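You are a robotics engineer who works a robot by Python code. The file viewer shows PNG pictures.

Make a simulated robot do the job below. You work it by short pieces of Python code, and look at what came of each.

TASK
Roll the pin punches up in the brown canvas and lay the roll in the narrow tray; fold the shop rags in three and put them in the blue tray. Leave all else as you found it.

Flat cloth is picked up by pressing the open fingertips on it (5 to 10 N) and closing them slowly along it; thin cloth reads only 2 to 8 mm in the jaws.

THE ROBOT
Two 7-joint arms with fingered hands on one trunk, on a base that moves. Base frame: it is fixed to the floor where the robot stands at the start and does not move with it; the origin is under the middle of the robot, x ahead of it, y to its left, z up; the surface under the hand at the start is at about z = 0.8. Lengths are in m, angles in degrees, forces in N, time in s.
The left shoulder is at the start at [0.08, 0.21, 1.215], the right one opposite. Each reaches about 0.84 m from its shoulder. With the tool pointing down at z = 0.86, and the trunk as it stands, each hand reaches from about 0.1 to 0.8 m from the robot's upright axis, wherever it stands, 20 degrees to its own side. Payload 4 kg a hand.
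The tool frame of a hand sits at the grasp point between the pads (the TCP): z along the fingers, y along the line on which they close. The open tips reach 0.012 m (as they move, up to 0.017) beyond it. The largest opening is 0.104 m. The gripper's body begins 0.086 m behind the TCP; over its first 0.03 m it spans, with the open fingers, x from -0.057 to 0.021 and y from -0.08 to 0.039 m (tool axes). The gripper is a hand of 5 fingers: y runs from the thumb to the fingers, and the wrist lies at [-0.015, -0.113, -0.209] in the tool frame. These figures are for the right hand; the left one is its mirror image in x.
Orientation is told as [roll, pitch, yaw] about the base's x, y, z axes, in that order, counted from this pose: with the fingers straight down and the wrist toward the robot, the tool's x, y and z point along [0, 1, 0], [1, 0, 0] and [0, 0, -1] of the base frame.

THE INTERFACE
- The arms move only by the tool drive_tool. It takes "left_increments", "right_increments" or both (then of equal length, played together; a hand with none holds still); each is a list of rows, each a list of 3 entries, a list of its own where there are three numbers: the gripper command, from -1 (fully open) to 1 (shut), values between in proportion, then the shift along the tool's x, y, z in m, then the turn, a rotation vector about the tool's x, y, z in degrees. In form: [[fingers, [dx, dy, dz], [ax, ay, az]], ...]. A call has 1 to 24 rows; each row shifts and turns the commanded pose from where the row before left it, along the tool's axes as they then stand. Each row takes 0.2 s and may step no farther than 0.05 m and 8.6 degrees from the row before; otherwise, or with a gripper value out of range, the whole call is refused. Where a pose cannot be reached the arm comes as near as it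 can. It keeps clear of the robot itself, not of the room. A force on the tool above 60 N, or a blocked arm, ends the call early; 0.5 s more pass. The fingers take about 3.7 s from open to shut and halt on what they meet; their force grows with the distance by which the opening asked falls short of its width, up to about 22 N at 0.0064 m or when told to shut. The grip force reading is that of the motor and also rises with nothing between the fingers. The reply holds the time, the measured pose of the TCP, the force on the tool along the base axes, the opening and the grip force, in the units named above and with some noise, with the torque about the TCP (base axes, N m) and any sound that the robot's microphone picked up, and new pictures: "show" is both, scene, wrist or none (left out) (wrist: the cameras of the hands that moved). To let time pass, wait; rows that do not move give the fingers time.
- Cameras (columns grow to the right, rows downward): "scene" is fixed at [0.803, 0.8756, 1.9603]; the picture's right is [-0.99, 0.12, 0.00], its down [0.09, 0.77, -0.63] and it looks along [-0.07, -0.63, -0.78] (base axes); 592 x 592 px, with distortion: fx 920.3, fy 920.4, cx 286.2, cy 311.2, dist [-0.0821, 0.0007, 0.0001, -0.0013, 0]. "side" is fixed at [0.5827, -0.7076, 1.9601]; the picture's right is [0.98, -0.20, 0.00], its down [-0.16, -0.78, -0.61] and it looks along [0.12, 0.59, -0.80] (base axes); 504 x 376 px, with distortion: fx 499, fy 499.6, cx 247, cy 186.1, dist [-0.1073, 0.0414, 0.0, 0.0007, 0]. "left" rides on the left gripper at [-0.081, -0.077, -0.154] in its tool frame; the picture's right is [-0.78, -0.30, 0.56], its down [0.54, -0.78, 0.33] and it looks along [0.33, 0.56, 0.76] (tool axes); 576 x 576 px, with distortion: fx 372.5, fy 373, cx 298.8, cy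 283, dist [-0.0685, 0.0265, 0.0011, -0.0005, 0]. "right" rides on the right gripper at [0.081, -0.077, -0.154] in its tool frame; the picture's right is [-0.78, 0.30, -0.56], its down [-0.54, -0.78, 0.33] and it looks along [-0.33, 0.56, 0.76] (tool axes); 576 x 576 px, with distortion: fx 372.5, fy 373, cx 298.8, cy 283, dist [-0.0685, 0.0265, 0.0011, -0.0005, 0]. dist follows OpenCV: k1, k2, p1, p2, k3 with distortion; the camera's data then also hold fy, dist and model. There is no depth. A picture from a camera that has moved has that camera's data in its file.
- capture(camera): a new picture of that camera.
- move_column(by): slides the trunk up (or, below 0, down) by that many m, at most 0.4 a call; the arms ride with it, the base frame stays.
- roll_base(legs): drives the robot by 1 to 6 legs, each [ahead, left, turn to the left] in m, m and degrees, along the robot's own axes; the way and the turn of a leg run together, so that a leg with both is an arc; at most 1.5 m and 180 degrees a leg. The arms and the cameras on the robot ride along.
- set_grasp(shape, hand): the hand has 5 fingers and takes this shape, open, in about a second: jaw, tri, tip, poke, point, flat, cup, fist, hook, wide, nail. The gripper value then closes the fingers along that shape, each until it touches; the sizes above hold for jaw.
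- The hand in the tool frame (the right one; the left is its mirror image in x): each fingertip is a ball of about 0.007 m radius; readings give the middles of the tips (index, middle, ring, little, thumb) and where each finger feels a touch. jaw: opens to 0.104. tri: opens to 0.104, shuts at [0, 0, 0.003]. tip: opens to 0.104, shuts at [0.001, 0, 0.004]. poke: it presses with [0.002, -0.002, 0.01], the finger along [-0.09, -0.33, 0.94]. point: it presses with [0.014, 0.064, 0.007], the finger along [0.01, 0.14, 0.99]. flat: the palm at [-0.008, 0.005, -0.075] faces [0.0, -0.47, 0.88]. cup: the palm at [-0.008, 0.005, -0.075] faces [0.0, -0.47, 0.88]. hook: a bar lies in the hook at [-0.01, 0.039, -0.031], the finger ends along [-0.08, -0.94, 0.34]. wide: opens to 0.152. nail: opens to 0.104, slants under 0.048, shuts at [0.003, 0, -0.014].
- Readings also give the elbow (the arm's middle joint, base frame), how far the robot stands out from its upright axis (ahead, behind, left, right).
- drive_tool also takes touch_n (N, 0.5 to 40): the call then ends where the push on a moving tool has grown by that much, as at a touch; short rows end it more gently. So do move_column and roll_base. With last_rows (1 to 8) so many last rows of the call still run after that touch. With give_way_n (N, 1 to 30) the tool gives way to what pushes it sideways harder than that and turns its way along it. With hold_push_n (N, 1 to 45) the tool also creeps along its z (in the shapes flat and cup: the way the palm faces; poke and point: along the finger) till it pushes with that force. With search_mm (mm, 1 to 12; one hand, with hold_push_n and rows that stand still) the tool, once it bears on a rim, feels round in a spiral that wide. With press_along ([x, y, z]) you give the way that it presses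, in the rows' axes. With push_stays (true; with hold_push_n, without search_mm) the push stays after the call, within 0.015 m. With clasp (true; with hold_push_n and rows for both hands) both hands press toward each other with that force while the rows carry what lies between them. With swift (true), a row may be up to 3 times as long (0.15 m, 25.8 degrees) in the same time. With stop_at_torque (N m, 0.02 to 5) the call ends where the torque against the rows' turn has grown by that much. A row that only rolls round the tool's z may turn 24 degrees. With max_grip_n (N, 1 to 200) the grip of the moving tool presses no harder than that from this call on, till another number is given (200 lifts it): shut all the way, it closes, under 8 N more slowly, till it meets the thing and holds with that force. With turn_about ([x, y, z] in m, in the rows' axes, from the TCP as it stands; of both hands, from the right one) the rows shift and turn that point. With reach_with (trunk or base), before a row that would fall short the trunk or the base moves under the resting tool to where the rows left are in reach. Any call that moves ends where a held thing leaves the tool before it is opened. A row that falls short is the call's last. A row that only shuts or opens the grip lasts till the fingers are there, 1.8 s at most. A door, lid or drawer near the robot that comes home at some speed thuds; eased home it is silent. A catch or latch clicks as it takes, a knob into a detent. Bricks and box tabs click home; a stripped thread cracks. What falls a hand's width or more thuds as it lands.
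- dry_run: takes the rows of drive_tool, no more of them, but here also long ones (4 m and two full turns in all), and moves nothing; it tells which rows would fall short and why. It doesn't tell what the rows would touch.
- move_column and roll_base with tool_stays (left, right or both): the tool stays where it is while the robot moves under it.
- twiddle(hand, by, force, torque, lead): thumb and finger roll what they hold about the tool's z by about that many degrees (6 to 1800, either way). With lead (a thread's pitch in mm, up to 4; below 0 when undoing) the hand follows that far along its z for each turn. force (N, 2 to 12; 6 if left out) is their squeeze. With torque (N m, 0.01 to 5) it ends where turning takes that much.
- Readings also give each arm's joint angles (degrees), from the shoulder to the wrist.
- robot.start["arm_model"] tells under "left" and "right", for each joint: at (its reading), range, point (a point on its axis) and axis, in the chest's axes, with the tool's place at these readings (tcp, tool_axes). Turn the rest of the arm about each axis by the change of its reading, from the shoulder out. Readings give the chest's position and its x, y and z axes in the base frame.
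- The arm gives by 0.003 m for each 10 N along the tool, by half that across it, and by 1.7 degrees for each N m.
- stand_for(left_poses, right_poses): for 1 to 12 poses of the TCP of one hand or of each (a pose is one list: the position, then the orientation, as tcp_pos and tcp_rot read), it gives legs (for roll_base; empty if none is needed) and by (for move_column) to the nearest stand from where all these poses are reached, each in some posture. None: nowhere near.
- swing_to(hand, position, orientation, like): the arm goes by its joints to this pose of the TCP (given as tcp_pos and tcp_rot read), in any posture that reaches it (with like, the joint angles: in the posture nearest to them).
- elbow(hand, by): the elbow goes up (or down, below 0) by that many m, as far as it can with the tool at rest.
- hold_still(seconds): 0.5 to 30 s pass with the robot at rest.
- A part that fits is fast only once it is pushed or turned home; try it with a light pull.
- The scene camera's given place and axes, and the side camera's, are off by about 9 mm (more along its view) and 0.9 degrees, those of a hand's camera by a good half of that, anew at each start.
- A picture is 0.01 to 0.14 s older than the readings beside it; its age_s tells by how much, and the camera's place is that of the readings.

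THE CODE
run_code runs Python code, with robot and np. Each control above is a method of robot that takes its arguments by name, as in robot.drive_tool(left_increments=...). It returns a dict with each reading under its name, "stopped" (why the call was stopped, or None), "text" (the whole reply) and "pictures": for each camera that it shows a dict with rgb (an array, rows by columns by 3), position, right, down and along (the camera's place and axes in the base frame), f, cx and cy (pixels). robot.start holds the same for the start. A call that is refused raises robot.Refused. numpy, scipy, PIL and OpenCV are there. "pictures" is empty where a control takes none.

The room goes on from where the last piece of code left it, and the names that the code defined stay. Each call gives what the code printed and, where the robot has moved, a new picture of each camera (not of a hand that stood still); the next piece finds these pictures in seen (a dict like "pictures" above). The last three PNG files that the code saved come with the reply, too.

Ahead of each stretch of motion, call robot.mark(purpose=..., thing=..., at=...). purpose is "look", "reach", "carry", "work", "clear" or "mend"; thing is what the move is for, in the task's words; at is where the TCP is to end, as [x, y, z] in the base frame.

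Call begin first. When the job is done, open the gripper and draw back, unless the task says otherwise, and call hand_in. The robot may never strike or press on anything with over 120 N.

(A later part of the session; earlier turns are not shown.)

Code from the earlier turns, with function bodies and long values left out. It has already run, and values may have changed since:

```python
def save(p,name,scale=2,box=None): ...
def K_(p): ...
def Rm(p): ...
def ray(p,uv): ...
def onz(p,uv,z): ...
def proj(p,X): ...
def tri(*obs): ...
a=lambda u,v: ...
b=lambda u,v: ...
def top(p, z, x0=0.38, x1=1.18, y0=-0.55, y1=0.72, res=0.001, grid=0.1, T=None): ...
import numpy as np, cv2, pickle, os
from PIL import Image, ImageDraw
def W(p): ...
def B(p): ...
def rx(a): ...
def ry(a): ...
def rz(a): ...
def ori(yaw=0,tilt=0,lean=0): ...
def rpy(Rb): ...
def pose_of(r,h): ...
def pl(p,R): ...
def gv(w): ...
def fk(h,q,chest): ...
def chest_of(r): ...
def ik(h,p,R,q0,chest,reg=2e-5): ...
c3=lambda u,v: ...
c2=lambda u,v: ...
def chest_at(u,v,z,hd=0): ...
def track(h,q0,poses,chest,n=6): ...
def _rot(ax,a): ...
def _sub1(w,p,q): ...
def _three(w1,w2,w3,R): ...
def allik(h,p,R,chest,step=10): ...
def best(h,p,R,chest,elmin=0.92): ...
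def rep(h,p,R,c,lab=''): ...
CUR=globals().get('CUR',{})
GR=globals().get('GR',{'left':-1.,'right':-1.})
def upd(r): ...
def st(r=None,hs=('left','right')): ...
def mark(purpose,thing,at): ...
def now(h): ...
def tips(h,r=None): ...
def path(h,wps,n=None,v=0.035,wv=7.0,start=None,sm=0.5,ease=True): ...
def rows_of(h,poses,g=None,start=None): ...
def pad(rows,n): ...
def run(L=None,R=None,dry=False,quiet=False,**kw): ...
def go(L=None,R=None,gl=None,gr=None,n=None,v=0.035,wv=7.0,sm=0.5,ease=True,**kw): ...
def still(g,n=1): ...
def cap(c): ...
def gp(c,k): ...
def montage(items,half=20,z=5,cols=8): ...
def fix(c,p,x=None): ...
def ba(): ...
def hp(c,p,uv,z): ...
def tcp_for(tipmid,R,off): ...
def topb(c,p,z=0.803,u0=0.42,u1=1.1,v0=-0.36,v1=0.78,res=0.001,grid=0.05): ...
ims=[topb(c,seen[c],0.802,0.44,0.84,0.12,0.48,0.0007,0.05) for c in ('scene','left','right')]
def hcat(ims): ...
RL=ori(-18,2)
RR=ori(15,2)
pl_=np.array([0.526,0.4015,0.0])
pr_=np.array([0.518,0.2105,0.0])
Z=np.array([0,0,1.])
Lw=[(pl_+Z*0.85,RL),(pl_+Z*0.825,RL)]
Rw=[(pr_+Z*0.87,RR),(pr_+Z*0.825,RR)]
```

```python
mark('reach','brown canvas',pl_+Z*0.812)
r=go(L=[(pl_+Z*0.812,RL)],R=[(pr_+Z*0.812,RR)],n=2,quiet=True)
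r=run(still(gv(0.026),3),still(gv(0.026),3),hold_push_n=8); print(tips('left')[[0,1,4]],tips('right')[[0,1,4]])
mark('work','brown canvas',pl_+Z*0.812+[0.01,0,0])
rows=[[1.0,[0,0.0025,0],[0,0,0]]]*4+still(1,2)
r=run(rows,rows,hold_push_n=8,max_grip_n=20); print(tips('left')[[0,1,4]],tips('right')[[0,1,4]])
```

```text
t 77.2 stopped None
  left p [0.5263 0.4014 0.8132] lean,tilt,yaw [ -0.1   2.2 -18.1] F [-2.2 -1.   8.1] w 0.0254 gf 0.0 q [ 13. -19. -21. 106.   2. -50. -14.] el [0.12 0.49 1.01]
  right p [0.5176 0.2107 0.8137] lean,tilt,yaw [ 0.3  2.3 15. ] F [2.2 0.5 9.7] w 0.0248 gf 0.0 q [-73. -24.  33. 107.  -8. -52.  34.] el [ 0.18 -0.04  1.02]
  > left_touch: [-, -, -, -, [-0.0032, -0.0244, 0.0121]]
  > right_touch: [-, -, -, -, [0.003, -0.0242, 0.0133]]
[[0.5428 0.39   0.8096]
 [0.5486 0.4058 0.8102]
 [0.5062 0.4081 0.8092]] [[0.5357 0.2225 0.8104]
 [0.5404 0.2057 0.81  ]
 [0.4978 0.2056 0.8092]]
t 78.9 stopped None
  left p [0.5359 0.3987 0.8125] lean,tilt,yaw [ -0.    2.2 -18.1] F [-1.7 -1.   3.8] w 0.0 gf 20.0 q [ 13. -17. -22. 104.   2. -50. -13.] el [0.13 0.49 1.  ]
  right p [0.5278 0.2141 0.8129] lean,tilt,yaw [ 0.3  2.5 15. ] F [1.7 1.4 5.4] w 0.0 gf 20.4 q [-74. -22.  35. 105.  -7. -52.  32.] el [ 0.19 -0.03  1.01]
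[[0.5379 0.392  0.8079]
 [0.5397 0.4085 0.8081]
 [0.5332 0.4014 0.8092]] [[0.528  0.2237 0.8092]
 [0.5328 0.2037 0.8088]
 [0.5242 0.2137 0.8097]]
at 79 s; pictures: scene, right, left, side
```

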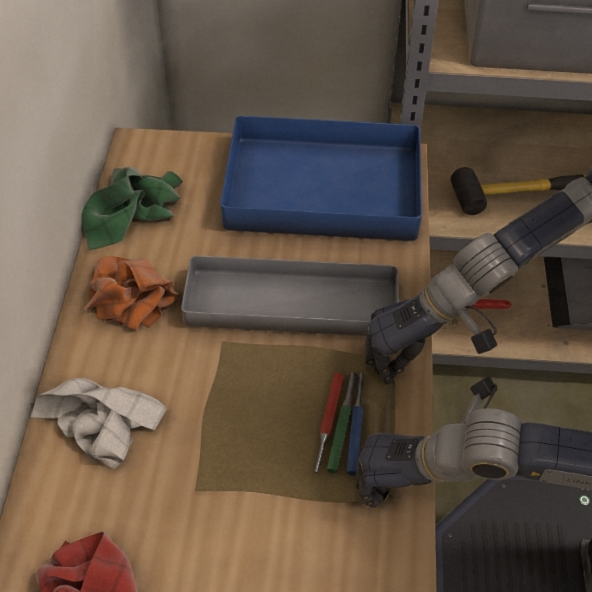

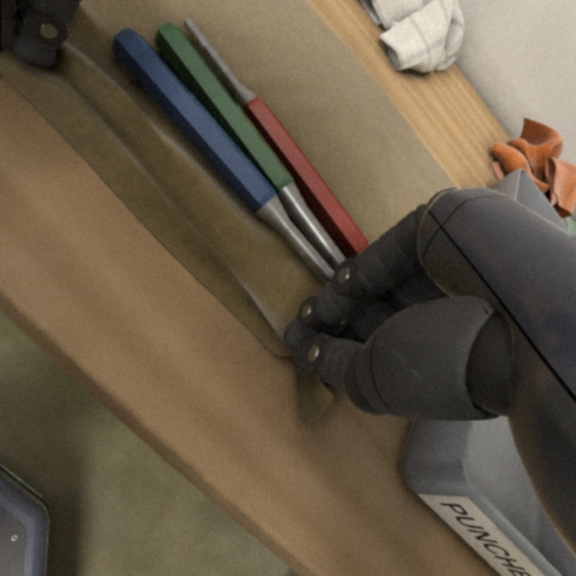

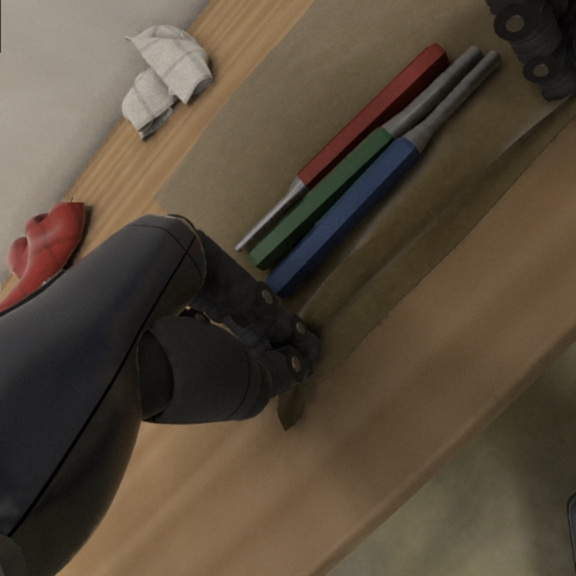

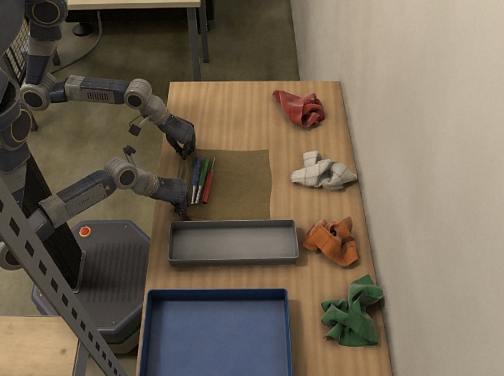

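```python
pL,RL=now('left');pR,RR=now('right')
mark('work','brown canvas',pL+[0.015,0,0.027])
r=go(L=[(pL+[0.015,0,0.027],None)],R=[(pR+[0.015,0,0.027],None)],n=4)
def zoom(p,box,s): 
    im=Image.fromarray(p['rgb']).crop(box); return im.resize((int(im.width*s),int(im.height*s)),Image.LANCZOS)
def bright(im,g=0.7): return Image.fromarray((255*(np.array(im)/255.)**g).astype(np.uint8))
hcat([bright(zoom(cap('left'),(200,50,576,480),2)),bright(zoom(cap('right'),(0,0,420,430),2))]).save('a.png')
```

```text
t 81.0 stopped None
  left p [0.5511 0.3988 0.8382] lean,tilt,yaw [ -0.1   2.2 -18.1] F [-1.4  1.5 -0.2] w 0.0 gf 19.6 q [ 13. -13. -23. 107.   2. -56. -11.] el [0.15 0.5  1.  ]
  right p [0.5427 0.2139 0.8368] lean,tilt,yaw [ 0.3  2.4 15. ] F [ 1.2 -0.4  0. ] w 0.0 gf 20.4 q [-74. -18.  40. 108.  -4. -57.  26.] el [ 0.19 -0.01  1.  ]
at 81 s; pictures: scene, right, left, side, a.png
```

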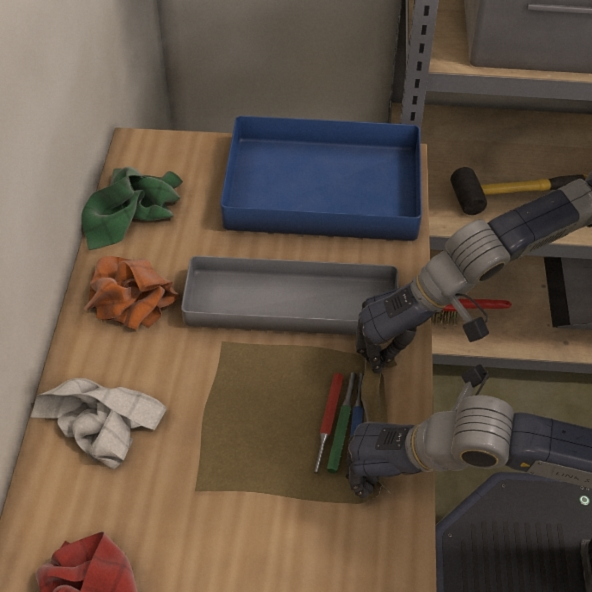

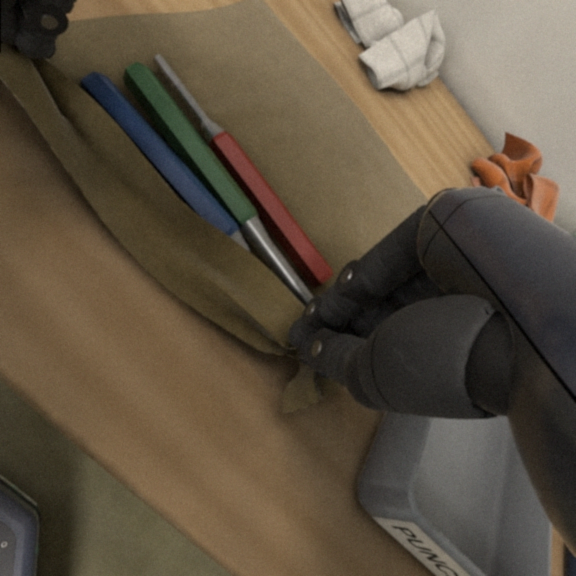

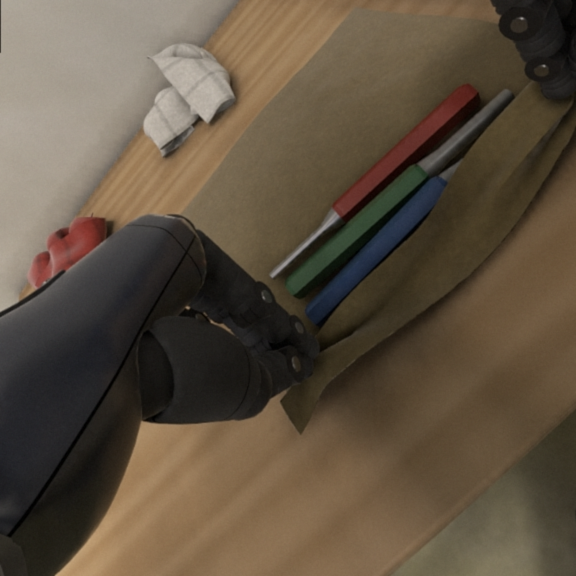

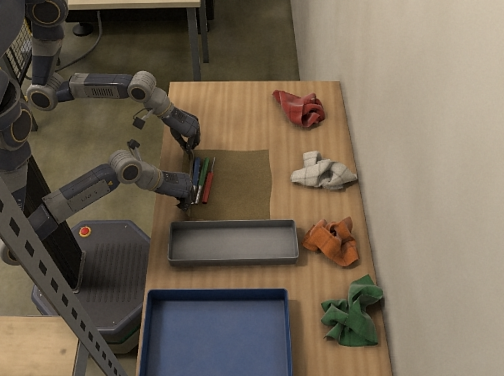

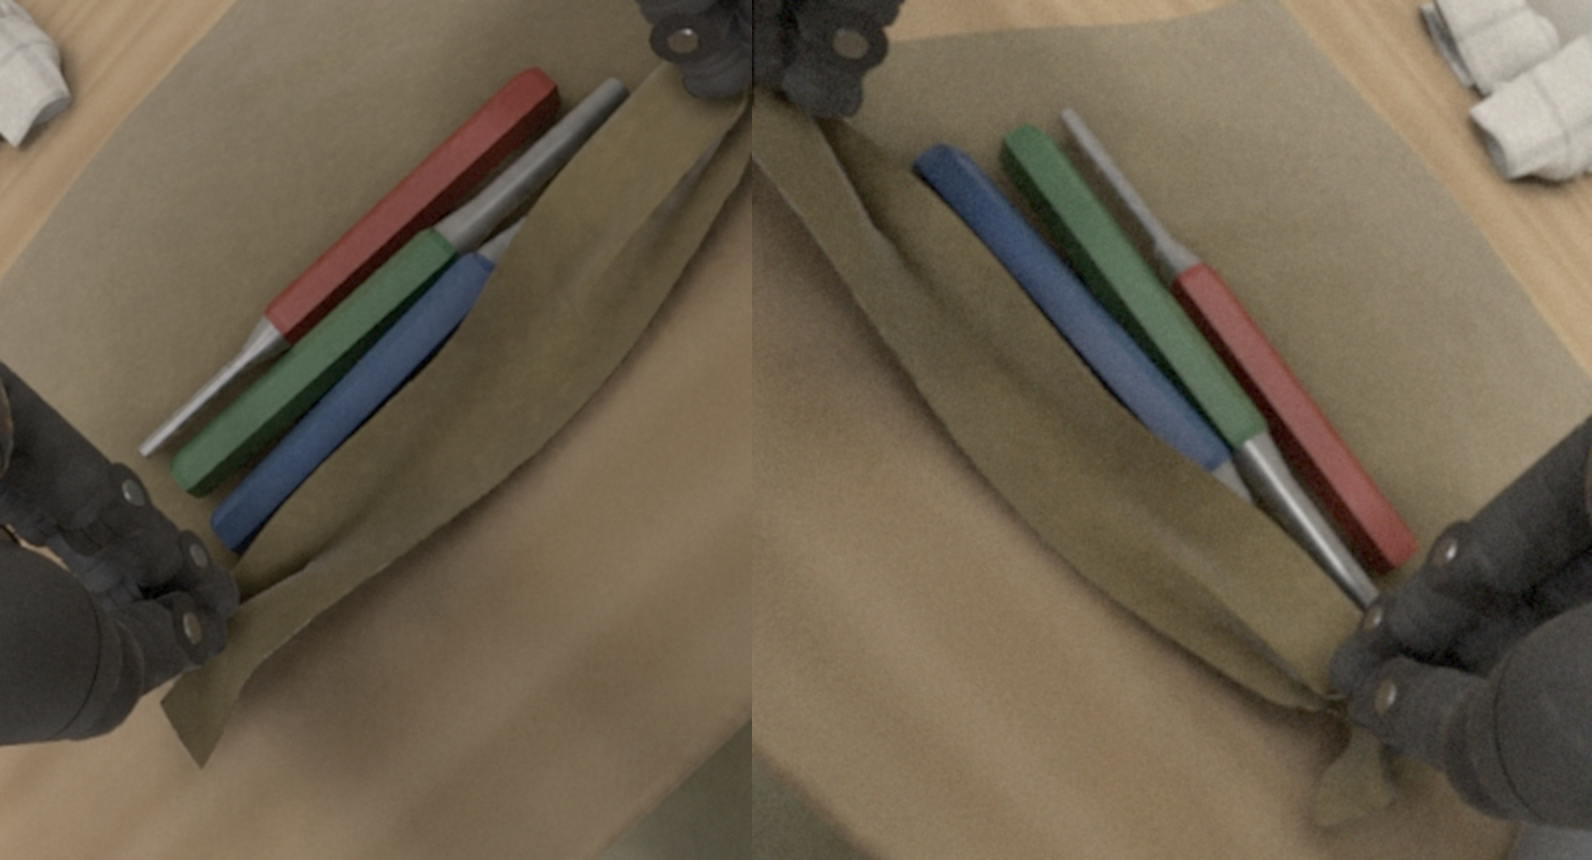

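```python
def both(seq,**kw):
    return go(L=[([u+0.007,vl,z],Rl) for u,z,vl,vr,Rl,Rr in seq],R=[([u,vr,z],Rr) for u,z,vl,vr,Rl,Rr in seq],**kw)
mark('work','brown canvas',[0.635,0.403,0.843])
r=both([(0.575,0.850,0.402,0.210,ori(-18,0),ori(15,0)),(0.628,0.843,0.403,0.209,ori(-18,-5),ori(15,-5))],v=0.012)
def look2(s=1.6): hcat([bright(zoom(cap('left'),(120,0,576,520),s)),bright(zoom(cap('right'),(0,0,460,520),s))]).save('a.png')
def look3():
    hcat([bright(zoom(cap('scene'),(180,310,440,540),3.2)),bright(zoom(cap('side'),(160,120,300,250),5.6))]).save('b.png')
look2()
```

```text
t 83.5 stopped None
  left p [0.6349 0.4033 0.8425] lean,tilt,yaw [ -0.1  -5.  -18.1] F [-1.9  2.2  1.6] w 0.0 gf 19.8 q [ 10.  11. -25.  91.   6. -68.  -3.] el [0.27 0.52 0.99]
  right p [0.6279 0.2094 0.8436] lean,tilt,yaw [-0.  -5.2 15.1] F [-0.9  1.5  0.4] w 0.0 gf 20.2 q [-64.  16.  60.  92.  -7. -68. -13.] el [0.25 0.16 0.99]
at 85 s; pictures: scene, right, left, side, a.png
```

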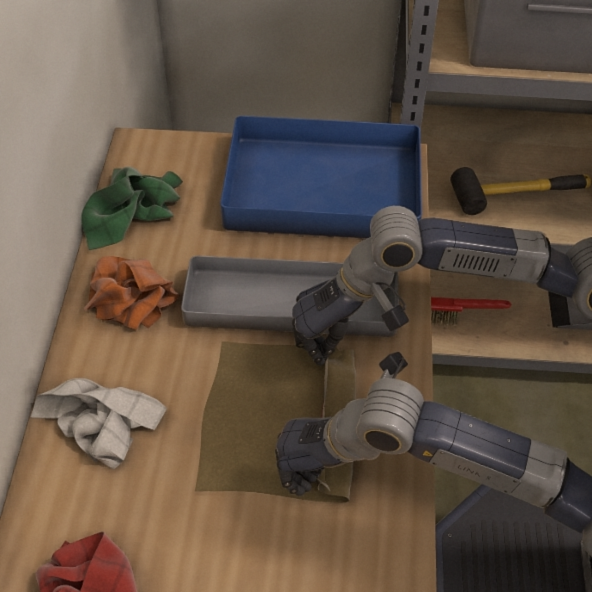

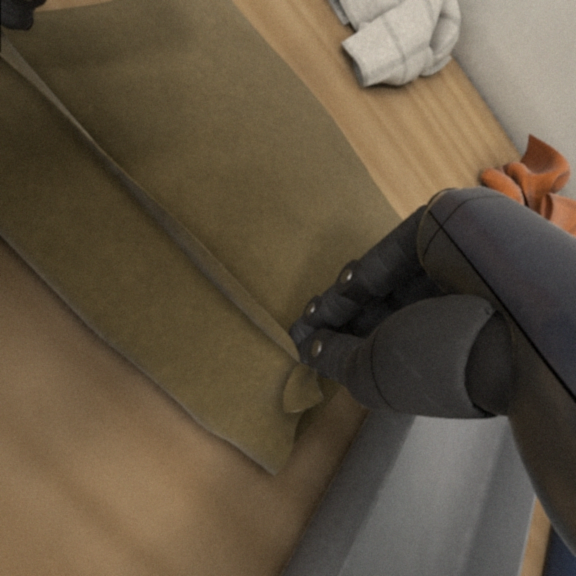

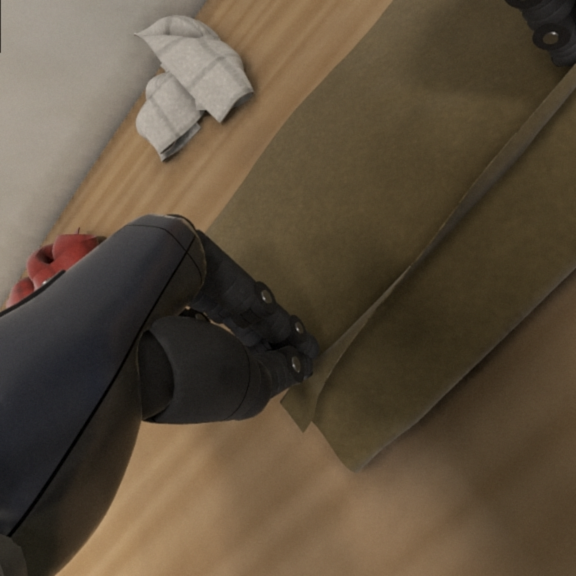

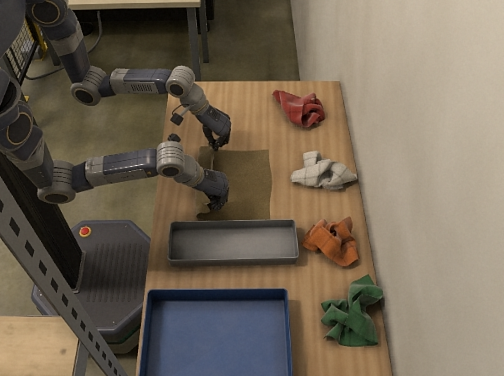

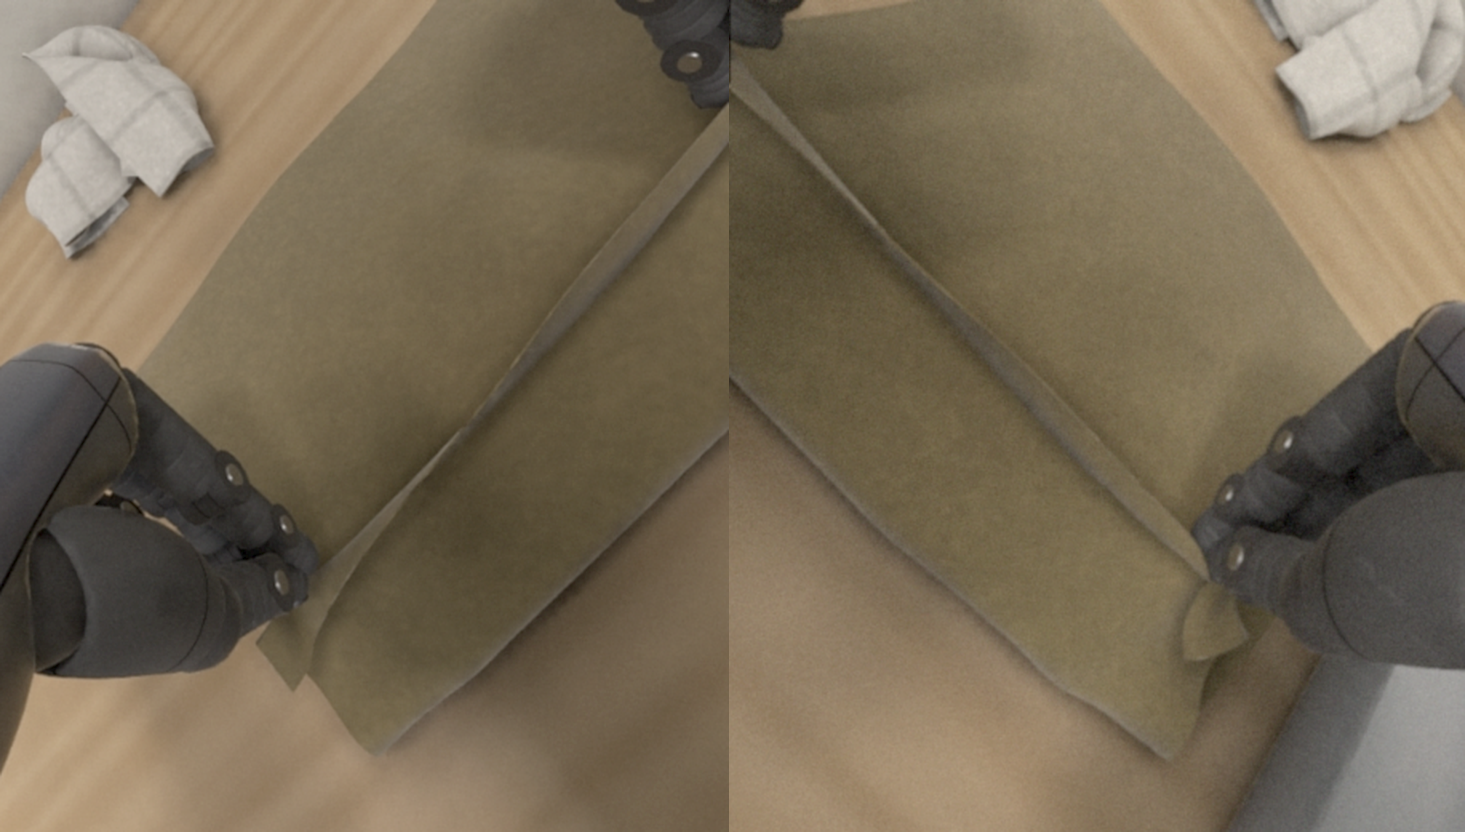

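```python
print(hp('scene',cap('scene'),(355,380),0.81),hp('scene',cap('scene'),(351,495),0.81))
mark('work','brown canvas',[0.667,0.403,0.817])
r=both([(0.652,0.832,0.403,0.209,ori(-18,-10),ori(15,-10)),(0.660,0.817,0.403,0.209,ori(-18,-10),ori(15,-10))],v=0.010)
look2(); look3()
```

```text
[0.579  0.2291 0.81  ] [0.5807 0.4225 0.81  ]
t 88.8 stopped None
  left p [0.6667 0.4027 0.8167] lean,tilt,yaw [  0.  -10.1 -18.1] F [-2.2  1.1  1.4] w 0.0 gf 20.2 q [  8.  20. -25.  77.   9. -68.  -1.] el [0.31 0.53 1.  ]
  right p [0.6603 0.2083 0.8171] lean,tilt,yaw [-0.2 -9.8 15. ] F [-0.5  2.1  1. ] w 0.0 gf 19.9 q [-53.  26.  58.  78. -13. -67. -19.] el [0.29 0.2  1.01]
at 92 s; pictures: scene, right, left, side, a.png, b.png
```

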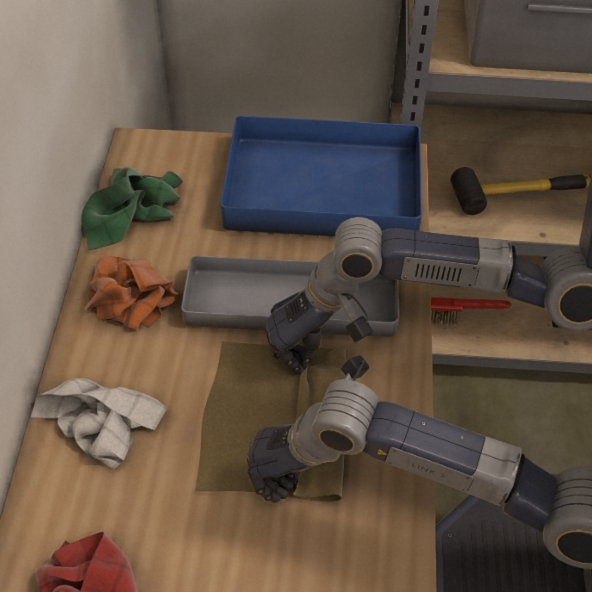

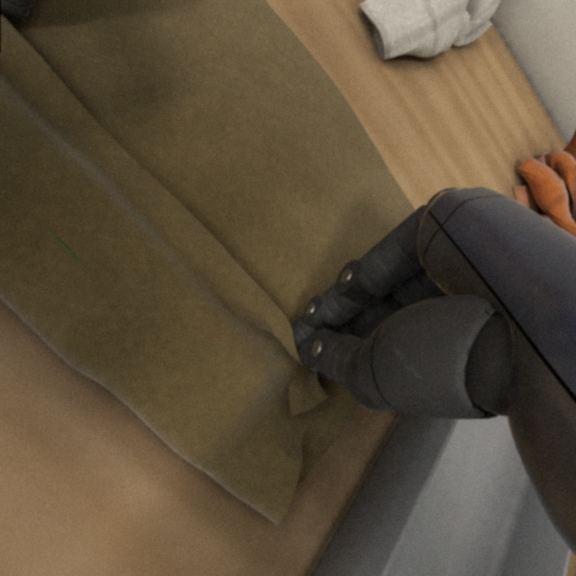

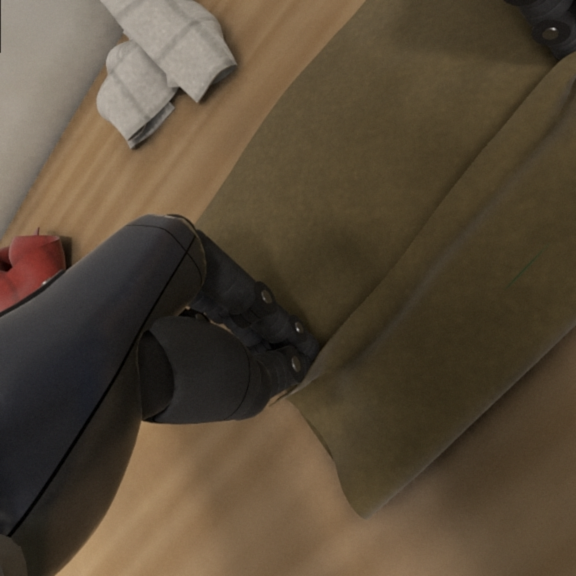

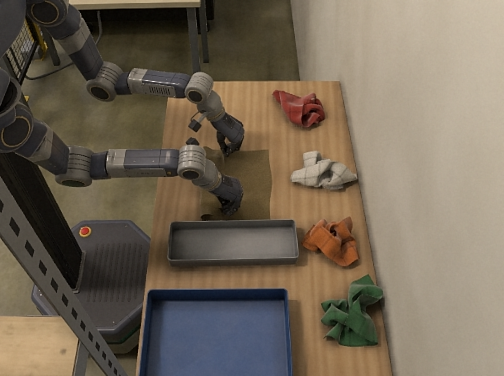

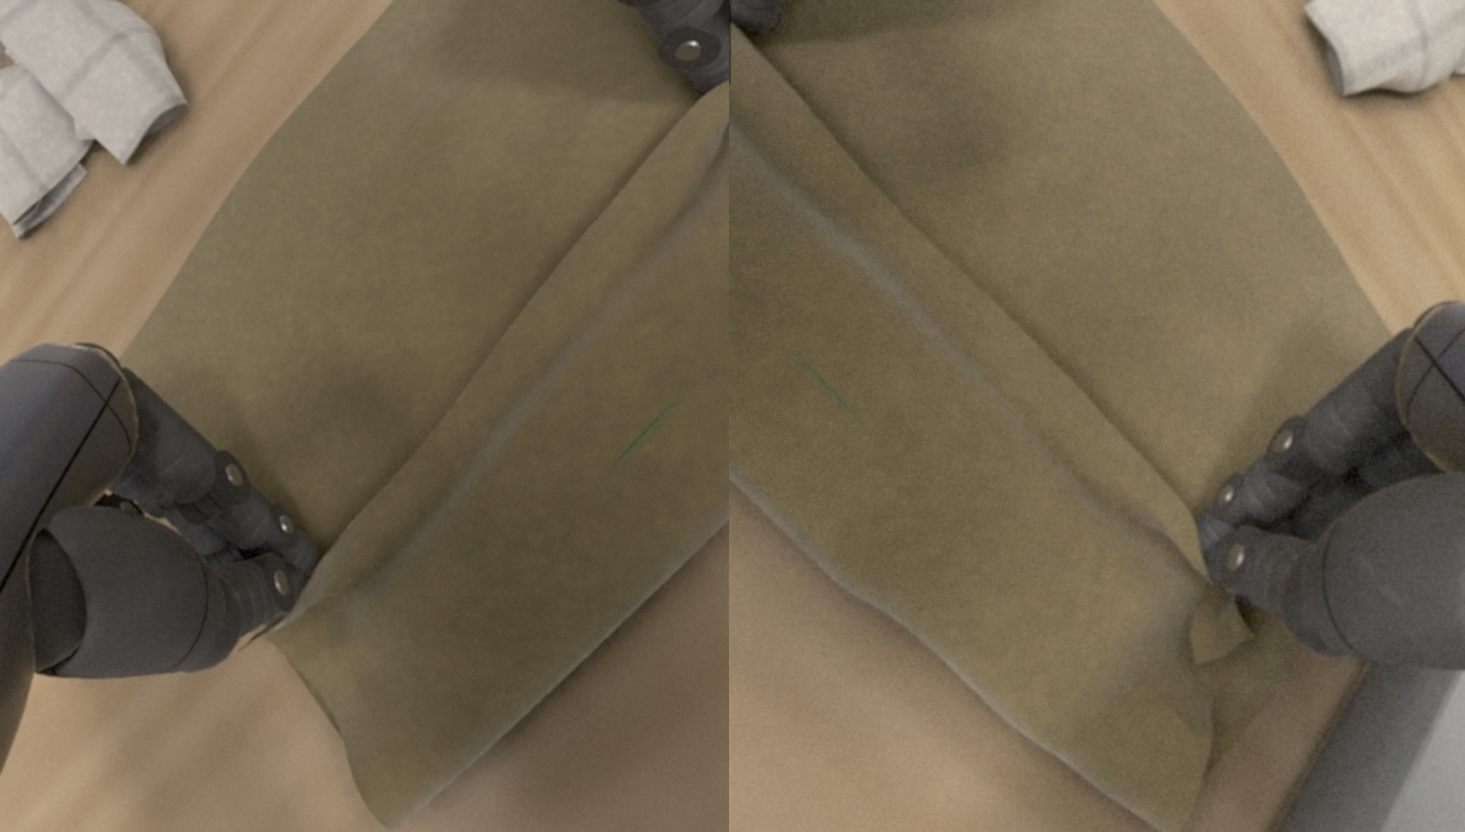

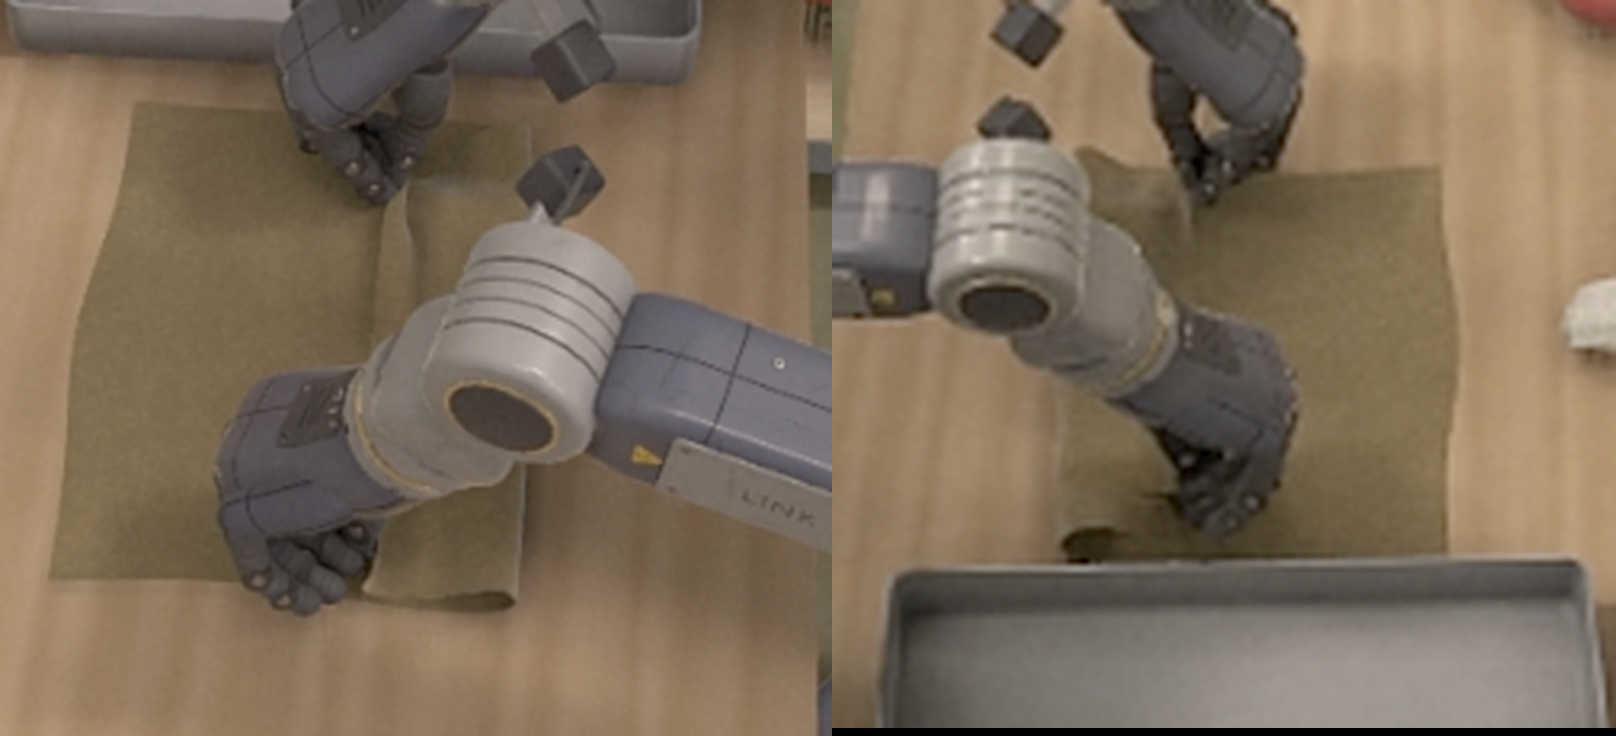

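```python
def warpz(pf,U,V,z):
    Wp=W(np.stack([U.ravel(),V.ravel(),np.broadcast_to(z,U.shape).ravel()],1)); uv=proj(pf,Wp).reshape(*U.shape,2).astype(np.float32)
    return uv
def sweep(views,u0,u1,v0,v1,z0,z1,res=0.001,dz=0.001,win=(4,10)):
    us=np.arange(u1,u0,-res);vs=np.arange(v1,v0,-res);U,V=np.meshgrid(us,vs,indexing='ij')
    G=[]
    for c,p in views:
        g=np.log(p['rgb'].astype(np.float32).mean(2)+5); g=cv2.GaussianBlur(g,(0,0),0.8)-cv2.GaussianBlur(g,(0,0),5); G.append((fix(c,p),g))
    zs=np.arange(z0,z1,dz); sc_=[]
    bl=lambda x:cv2.GaussianBlur(x,(0,0),sigmaX=win[1],sigmaY=win[0])
    for z in zs:
        I=[]
        for pf,g in G:
            uv=warpz(pf,U,V,z); I.append(cv2.remap(g,uv[...,0],uv[...,1],cv2.INTER_LINEAR))
        s=0;n=0
        for i in range(len(I)):
            for j in range(i): s=s+bl(I[i]*I[j])/np.sqrt(bl(I[i]**2)*bl(I[j]**2)+1e-10); n+=1
        sc_.append(s/n)
    return us,vs,zs,np.array(sc_)
import matplotlib; matplotlib.use('Agg'); import matplotlib.pyplot as plt
def profile(views,vsec,u0=0.56,u1=0.72,z0=0.795,z1=0.85,name='c.png'):
    us,vs,zs,C=sweep(views,u0,u1,min(vsec)-0.03,max(vsec)+0.03,z0,z1,win=(2.5,12))
    fig,ax=plt.subplots(len(vsec),1,figsize=(10,3.2*len(vsec)))
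    for a_,v in zip(np.atleast_1d(ax),vsec):
        j=np.argmin(abs(vs-v)); a_.imshow(C[:,::-1,j],origin='lower',extent=[us[-1],us[0],zs[0],zs[-1]],vmin=0,vmax=.9); a_.set_title('v=%.2f'%v)
    plt.tight_layout(); plt.savefig(name,dpi=80); plt.close()
profile([('left',seen['left']),('right',seen['right'])],[0.27,0.305,0.34])
```

```text
Traceback (most recent call last):
  File "code40", line 21, in <module>
    import matplotlib; matplotlib.use('Agg'); import matplotlib.pyplot as plt
    ^^^^^^^^^^^^^^^^^
ModuleNotFoundError: No module named 'matplotlib'
at 92 s; pictures: none, as the robot has not moved
```

```python
def vcat(ims):
    im=Image.new('RGB',(max(i.width for i in ims),sum(i.height for i in ims))); y=0
    for i in ims: im.paste(i,(0,y)); y+=i.height
    return im
def profile(views,vsec,u0=0.56,u1=0.72,z0=0.795,z1=0.85,name='c.png',k=6):
    us,vs,zs,C=sweep(views,u0,u1,min(vsec)-0.03,max(vsec)+0.03,z0,z1,win=(2.5,12)); out=[]
    for v in vsec:
        j=np.argmin(abs(vs-v)); A=np.clip(C[::-1,::-1,j]/0.9,0,1)
        im=Image.fromarray(cv2.applyColorMap((A*255).astype(np.uint8),cv2.COLORMAP_VIRIDIS)[...,::-1].copy()).resize((A.shape[1]*k,A.shape[0]*k),Image.BILINEAR); d=ImageDraw.Draw(im,'RGBA')
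        for u in np.arange(np.ceil(u0*50)/50,u1,0.02): x=(u-us[-1])*1000*k+k/2; d.line([(x,0),(x,im.height)],fill=(255,255,255,70)); d.text((x+2,2),'%.2f'%u)
        for z in np.arange(0.8,z1,0.01): y=(zs[-1]-z)*1000*k+k/2; d.line([(0,y),(im.width,y)],fill=(255,255,255,70)); d.text((2,y),'%.2f'%z)
        d.text((60,20),'v=%.3f'%v); out.append(im)
    vcat(out).save(name)
profile([('left',seen['left']),('right',seen['right'])],[0.27,0.305,0.34])
```

```text
at 92 s; pictures: c.png
```

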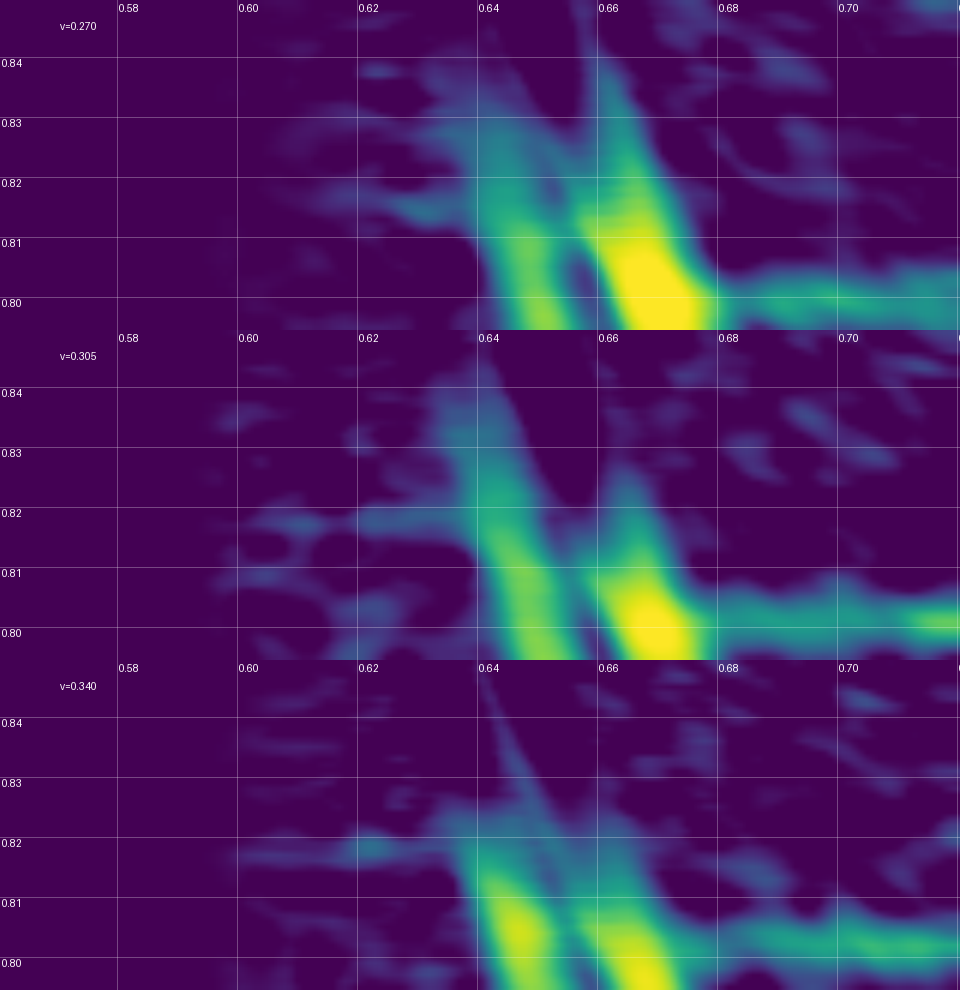

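```python
pL,RL=now('left');pR,RR=now('right')
mark('reach','brown canvas',[0.772,0.402,0.825])
r=go(L=[(pL+[0.010,0,0.002],None)],R=[(pR+[0.010,0,0.002],None)],gl=gv(0.026),gr=gv(0.026),n=4,quiet=True)
RL=ori(-15,2); RR=ori(15,2)
pl_=np.array([0.772,0.402,0.0]); pr_=np.array([0.765,0.196,0.0])
r=go(L=[(pL+[0.025,0,0.035],None),(pl_+Z*0.85,RL),(pl_+Z*0.825,RL)],R=[(pR+[0.025,0,0.035],None),(pr_+Z*0.85,RR),(pr_+Z*0.825,RR)],v=0.022)
print(tips('left')[[0,1,2,4]],tips('right')[[0,1,2,4]])
hcat([topb(c,cap(c),0.802,0.54,0.84,0.12,0.48,0.0007,0.05) for c in ('scene','left','right')]).save('a.png')
```

```text
t 95.6 stopped None
  left p [0.7717 0.4019 0.8248] lean,tilt,yaw [ -0.1   2.1 -14.8] F [-3.1  1.7  0.9] w 0.0251 gf 0.1 q [  5.  31. -23.  60.  12. -50.  -0.] el [0.37 0.53 1.02]
  right p [0.7649 0.1962 0.825 ] lean,tilt,yaw [ 0.2  1.9 14.8] F [0.8 0.6 1.7] w 0.0257 gf 0.1 q [-37.  36.  54.  62. -10. -51. -31.] el [0.35 0.2  1.04]
[[0.7893 0.3912 0.8214]
 [0.7946 0.4069 0.8214]
 [0.7986 0.4224 0.825 ]
 [0.7514 0.407  0.8199]] [[0.7816 0.2067 0.8214]
 [0.7873 0.1901 0.822 ]
 [0.7915 0.1759 0.824 ]
 [0.745  0.1906 0.8211]]
at 96 s; pictures: scene, right, left, side, a.png
```

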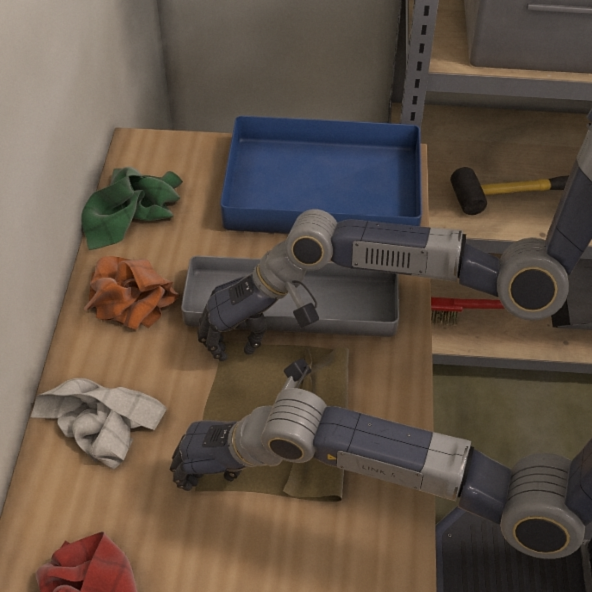

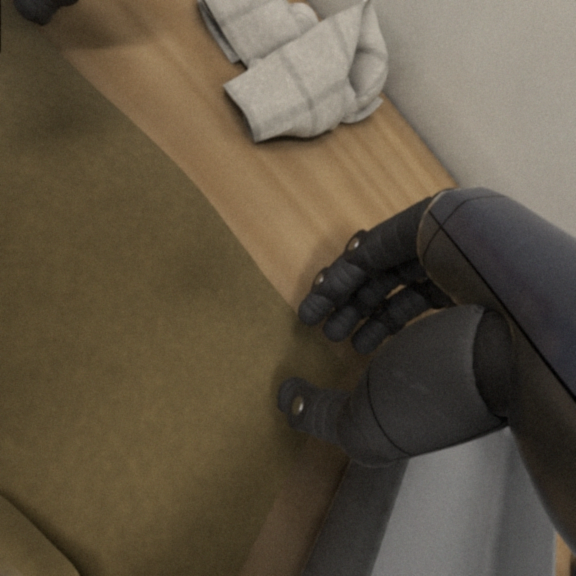

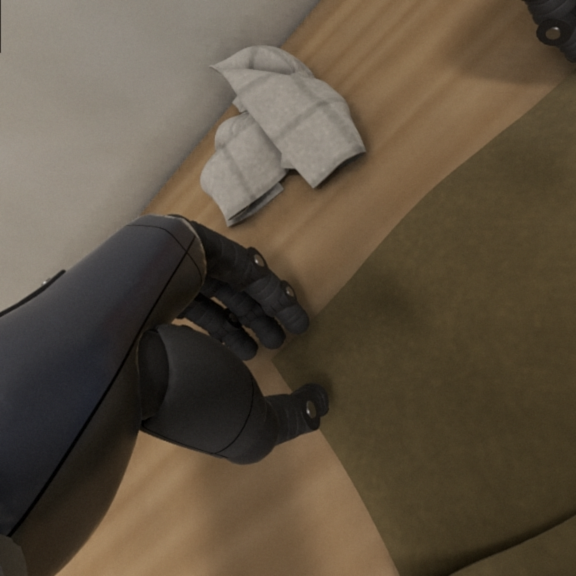

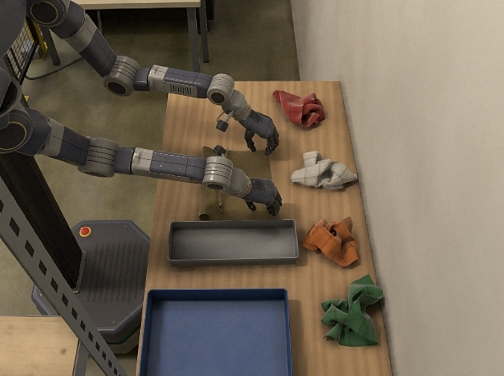

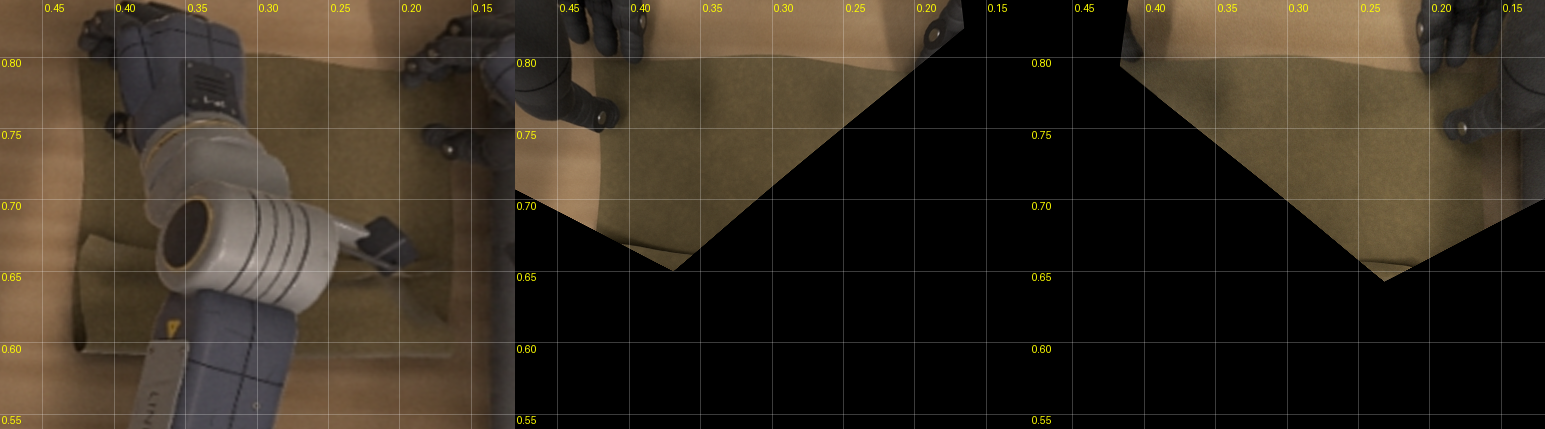

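```python
pl_=np.array([0.771,0.401,0.0]); pr_=np.array([0.764,0.196,0.0])
mark('reach','brown canvas',pl_+Z*0.812)
r=go(L=[(pl_+Z*0.8115,RL)],R=[(pr_+Z*0.8115,RR)],n=2,quiet=True)
rows=still(gv(0.026),2)+[[1.0,[0,-0.0025,0],[0,0,0]]]*4+still(1,2)
r=run(rows,rows,hold_push_n=8,max_grip_n=20)
pL,RL=now('left');pR,RR=now('right')
mark('work','brown canvas',[0.68,0.405,0.895])
r=both([(0.735,0.855,0.403,0.195,ori(-15,2),ori(15,2)),(0.675,0.895,0.406,0.197,ori(-15,2),ori(15,2))],v=0.015)
look2(); look3()
```

```text
t 98.6 stopped None
  left p [0.7611 0.403  0.8127] lean,tilt,yaw [ -0.1   2.1 -14.8] F [-4.3  1.   6.7] w 0.0 gf 20.0 q [  5.  29. -23.  60.  11. -48.  -0.] el [0.36 0.53 1.01]
  right p [0.7539 0.1933 0.8134] lean,tilt,yaw [ 0.2  2.  14.8] F [-0.7  0.9  6.3] w 0.0 gf 20.2 q [-38.  34.  54.  62.  -8. -50. -31.] el [0.34 0.2  1.03]
t 101.2 stopped None
  left p [0.6825 0.4069 0.8915] lean,tilt,yaw [  0.3   1.9 -15.3] F [-0.7  0.2 -1.2] w 0.0 gf 3.5 q [  8.  17. -23.  91.   7. -68.  -1.] el [0.3  0.53 0.99]
  right p [0.6758 0.1966 0.8914] lean,tilt,yaw [-0.2  1.9 15.2] F [ 2.9 -1.7  1.5] w 0.0 gf 3.2 q [-54.  22.  56.  93.  -6. -68. -21.] el [0.28 0.18 1.  ]
at 101 s; pictures: scene, right, left, side, a.png, b.png
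```

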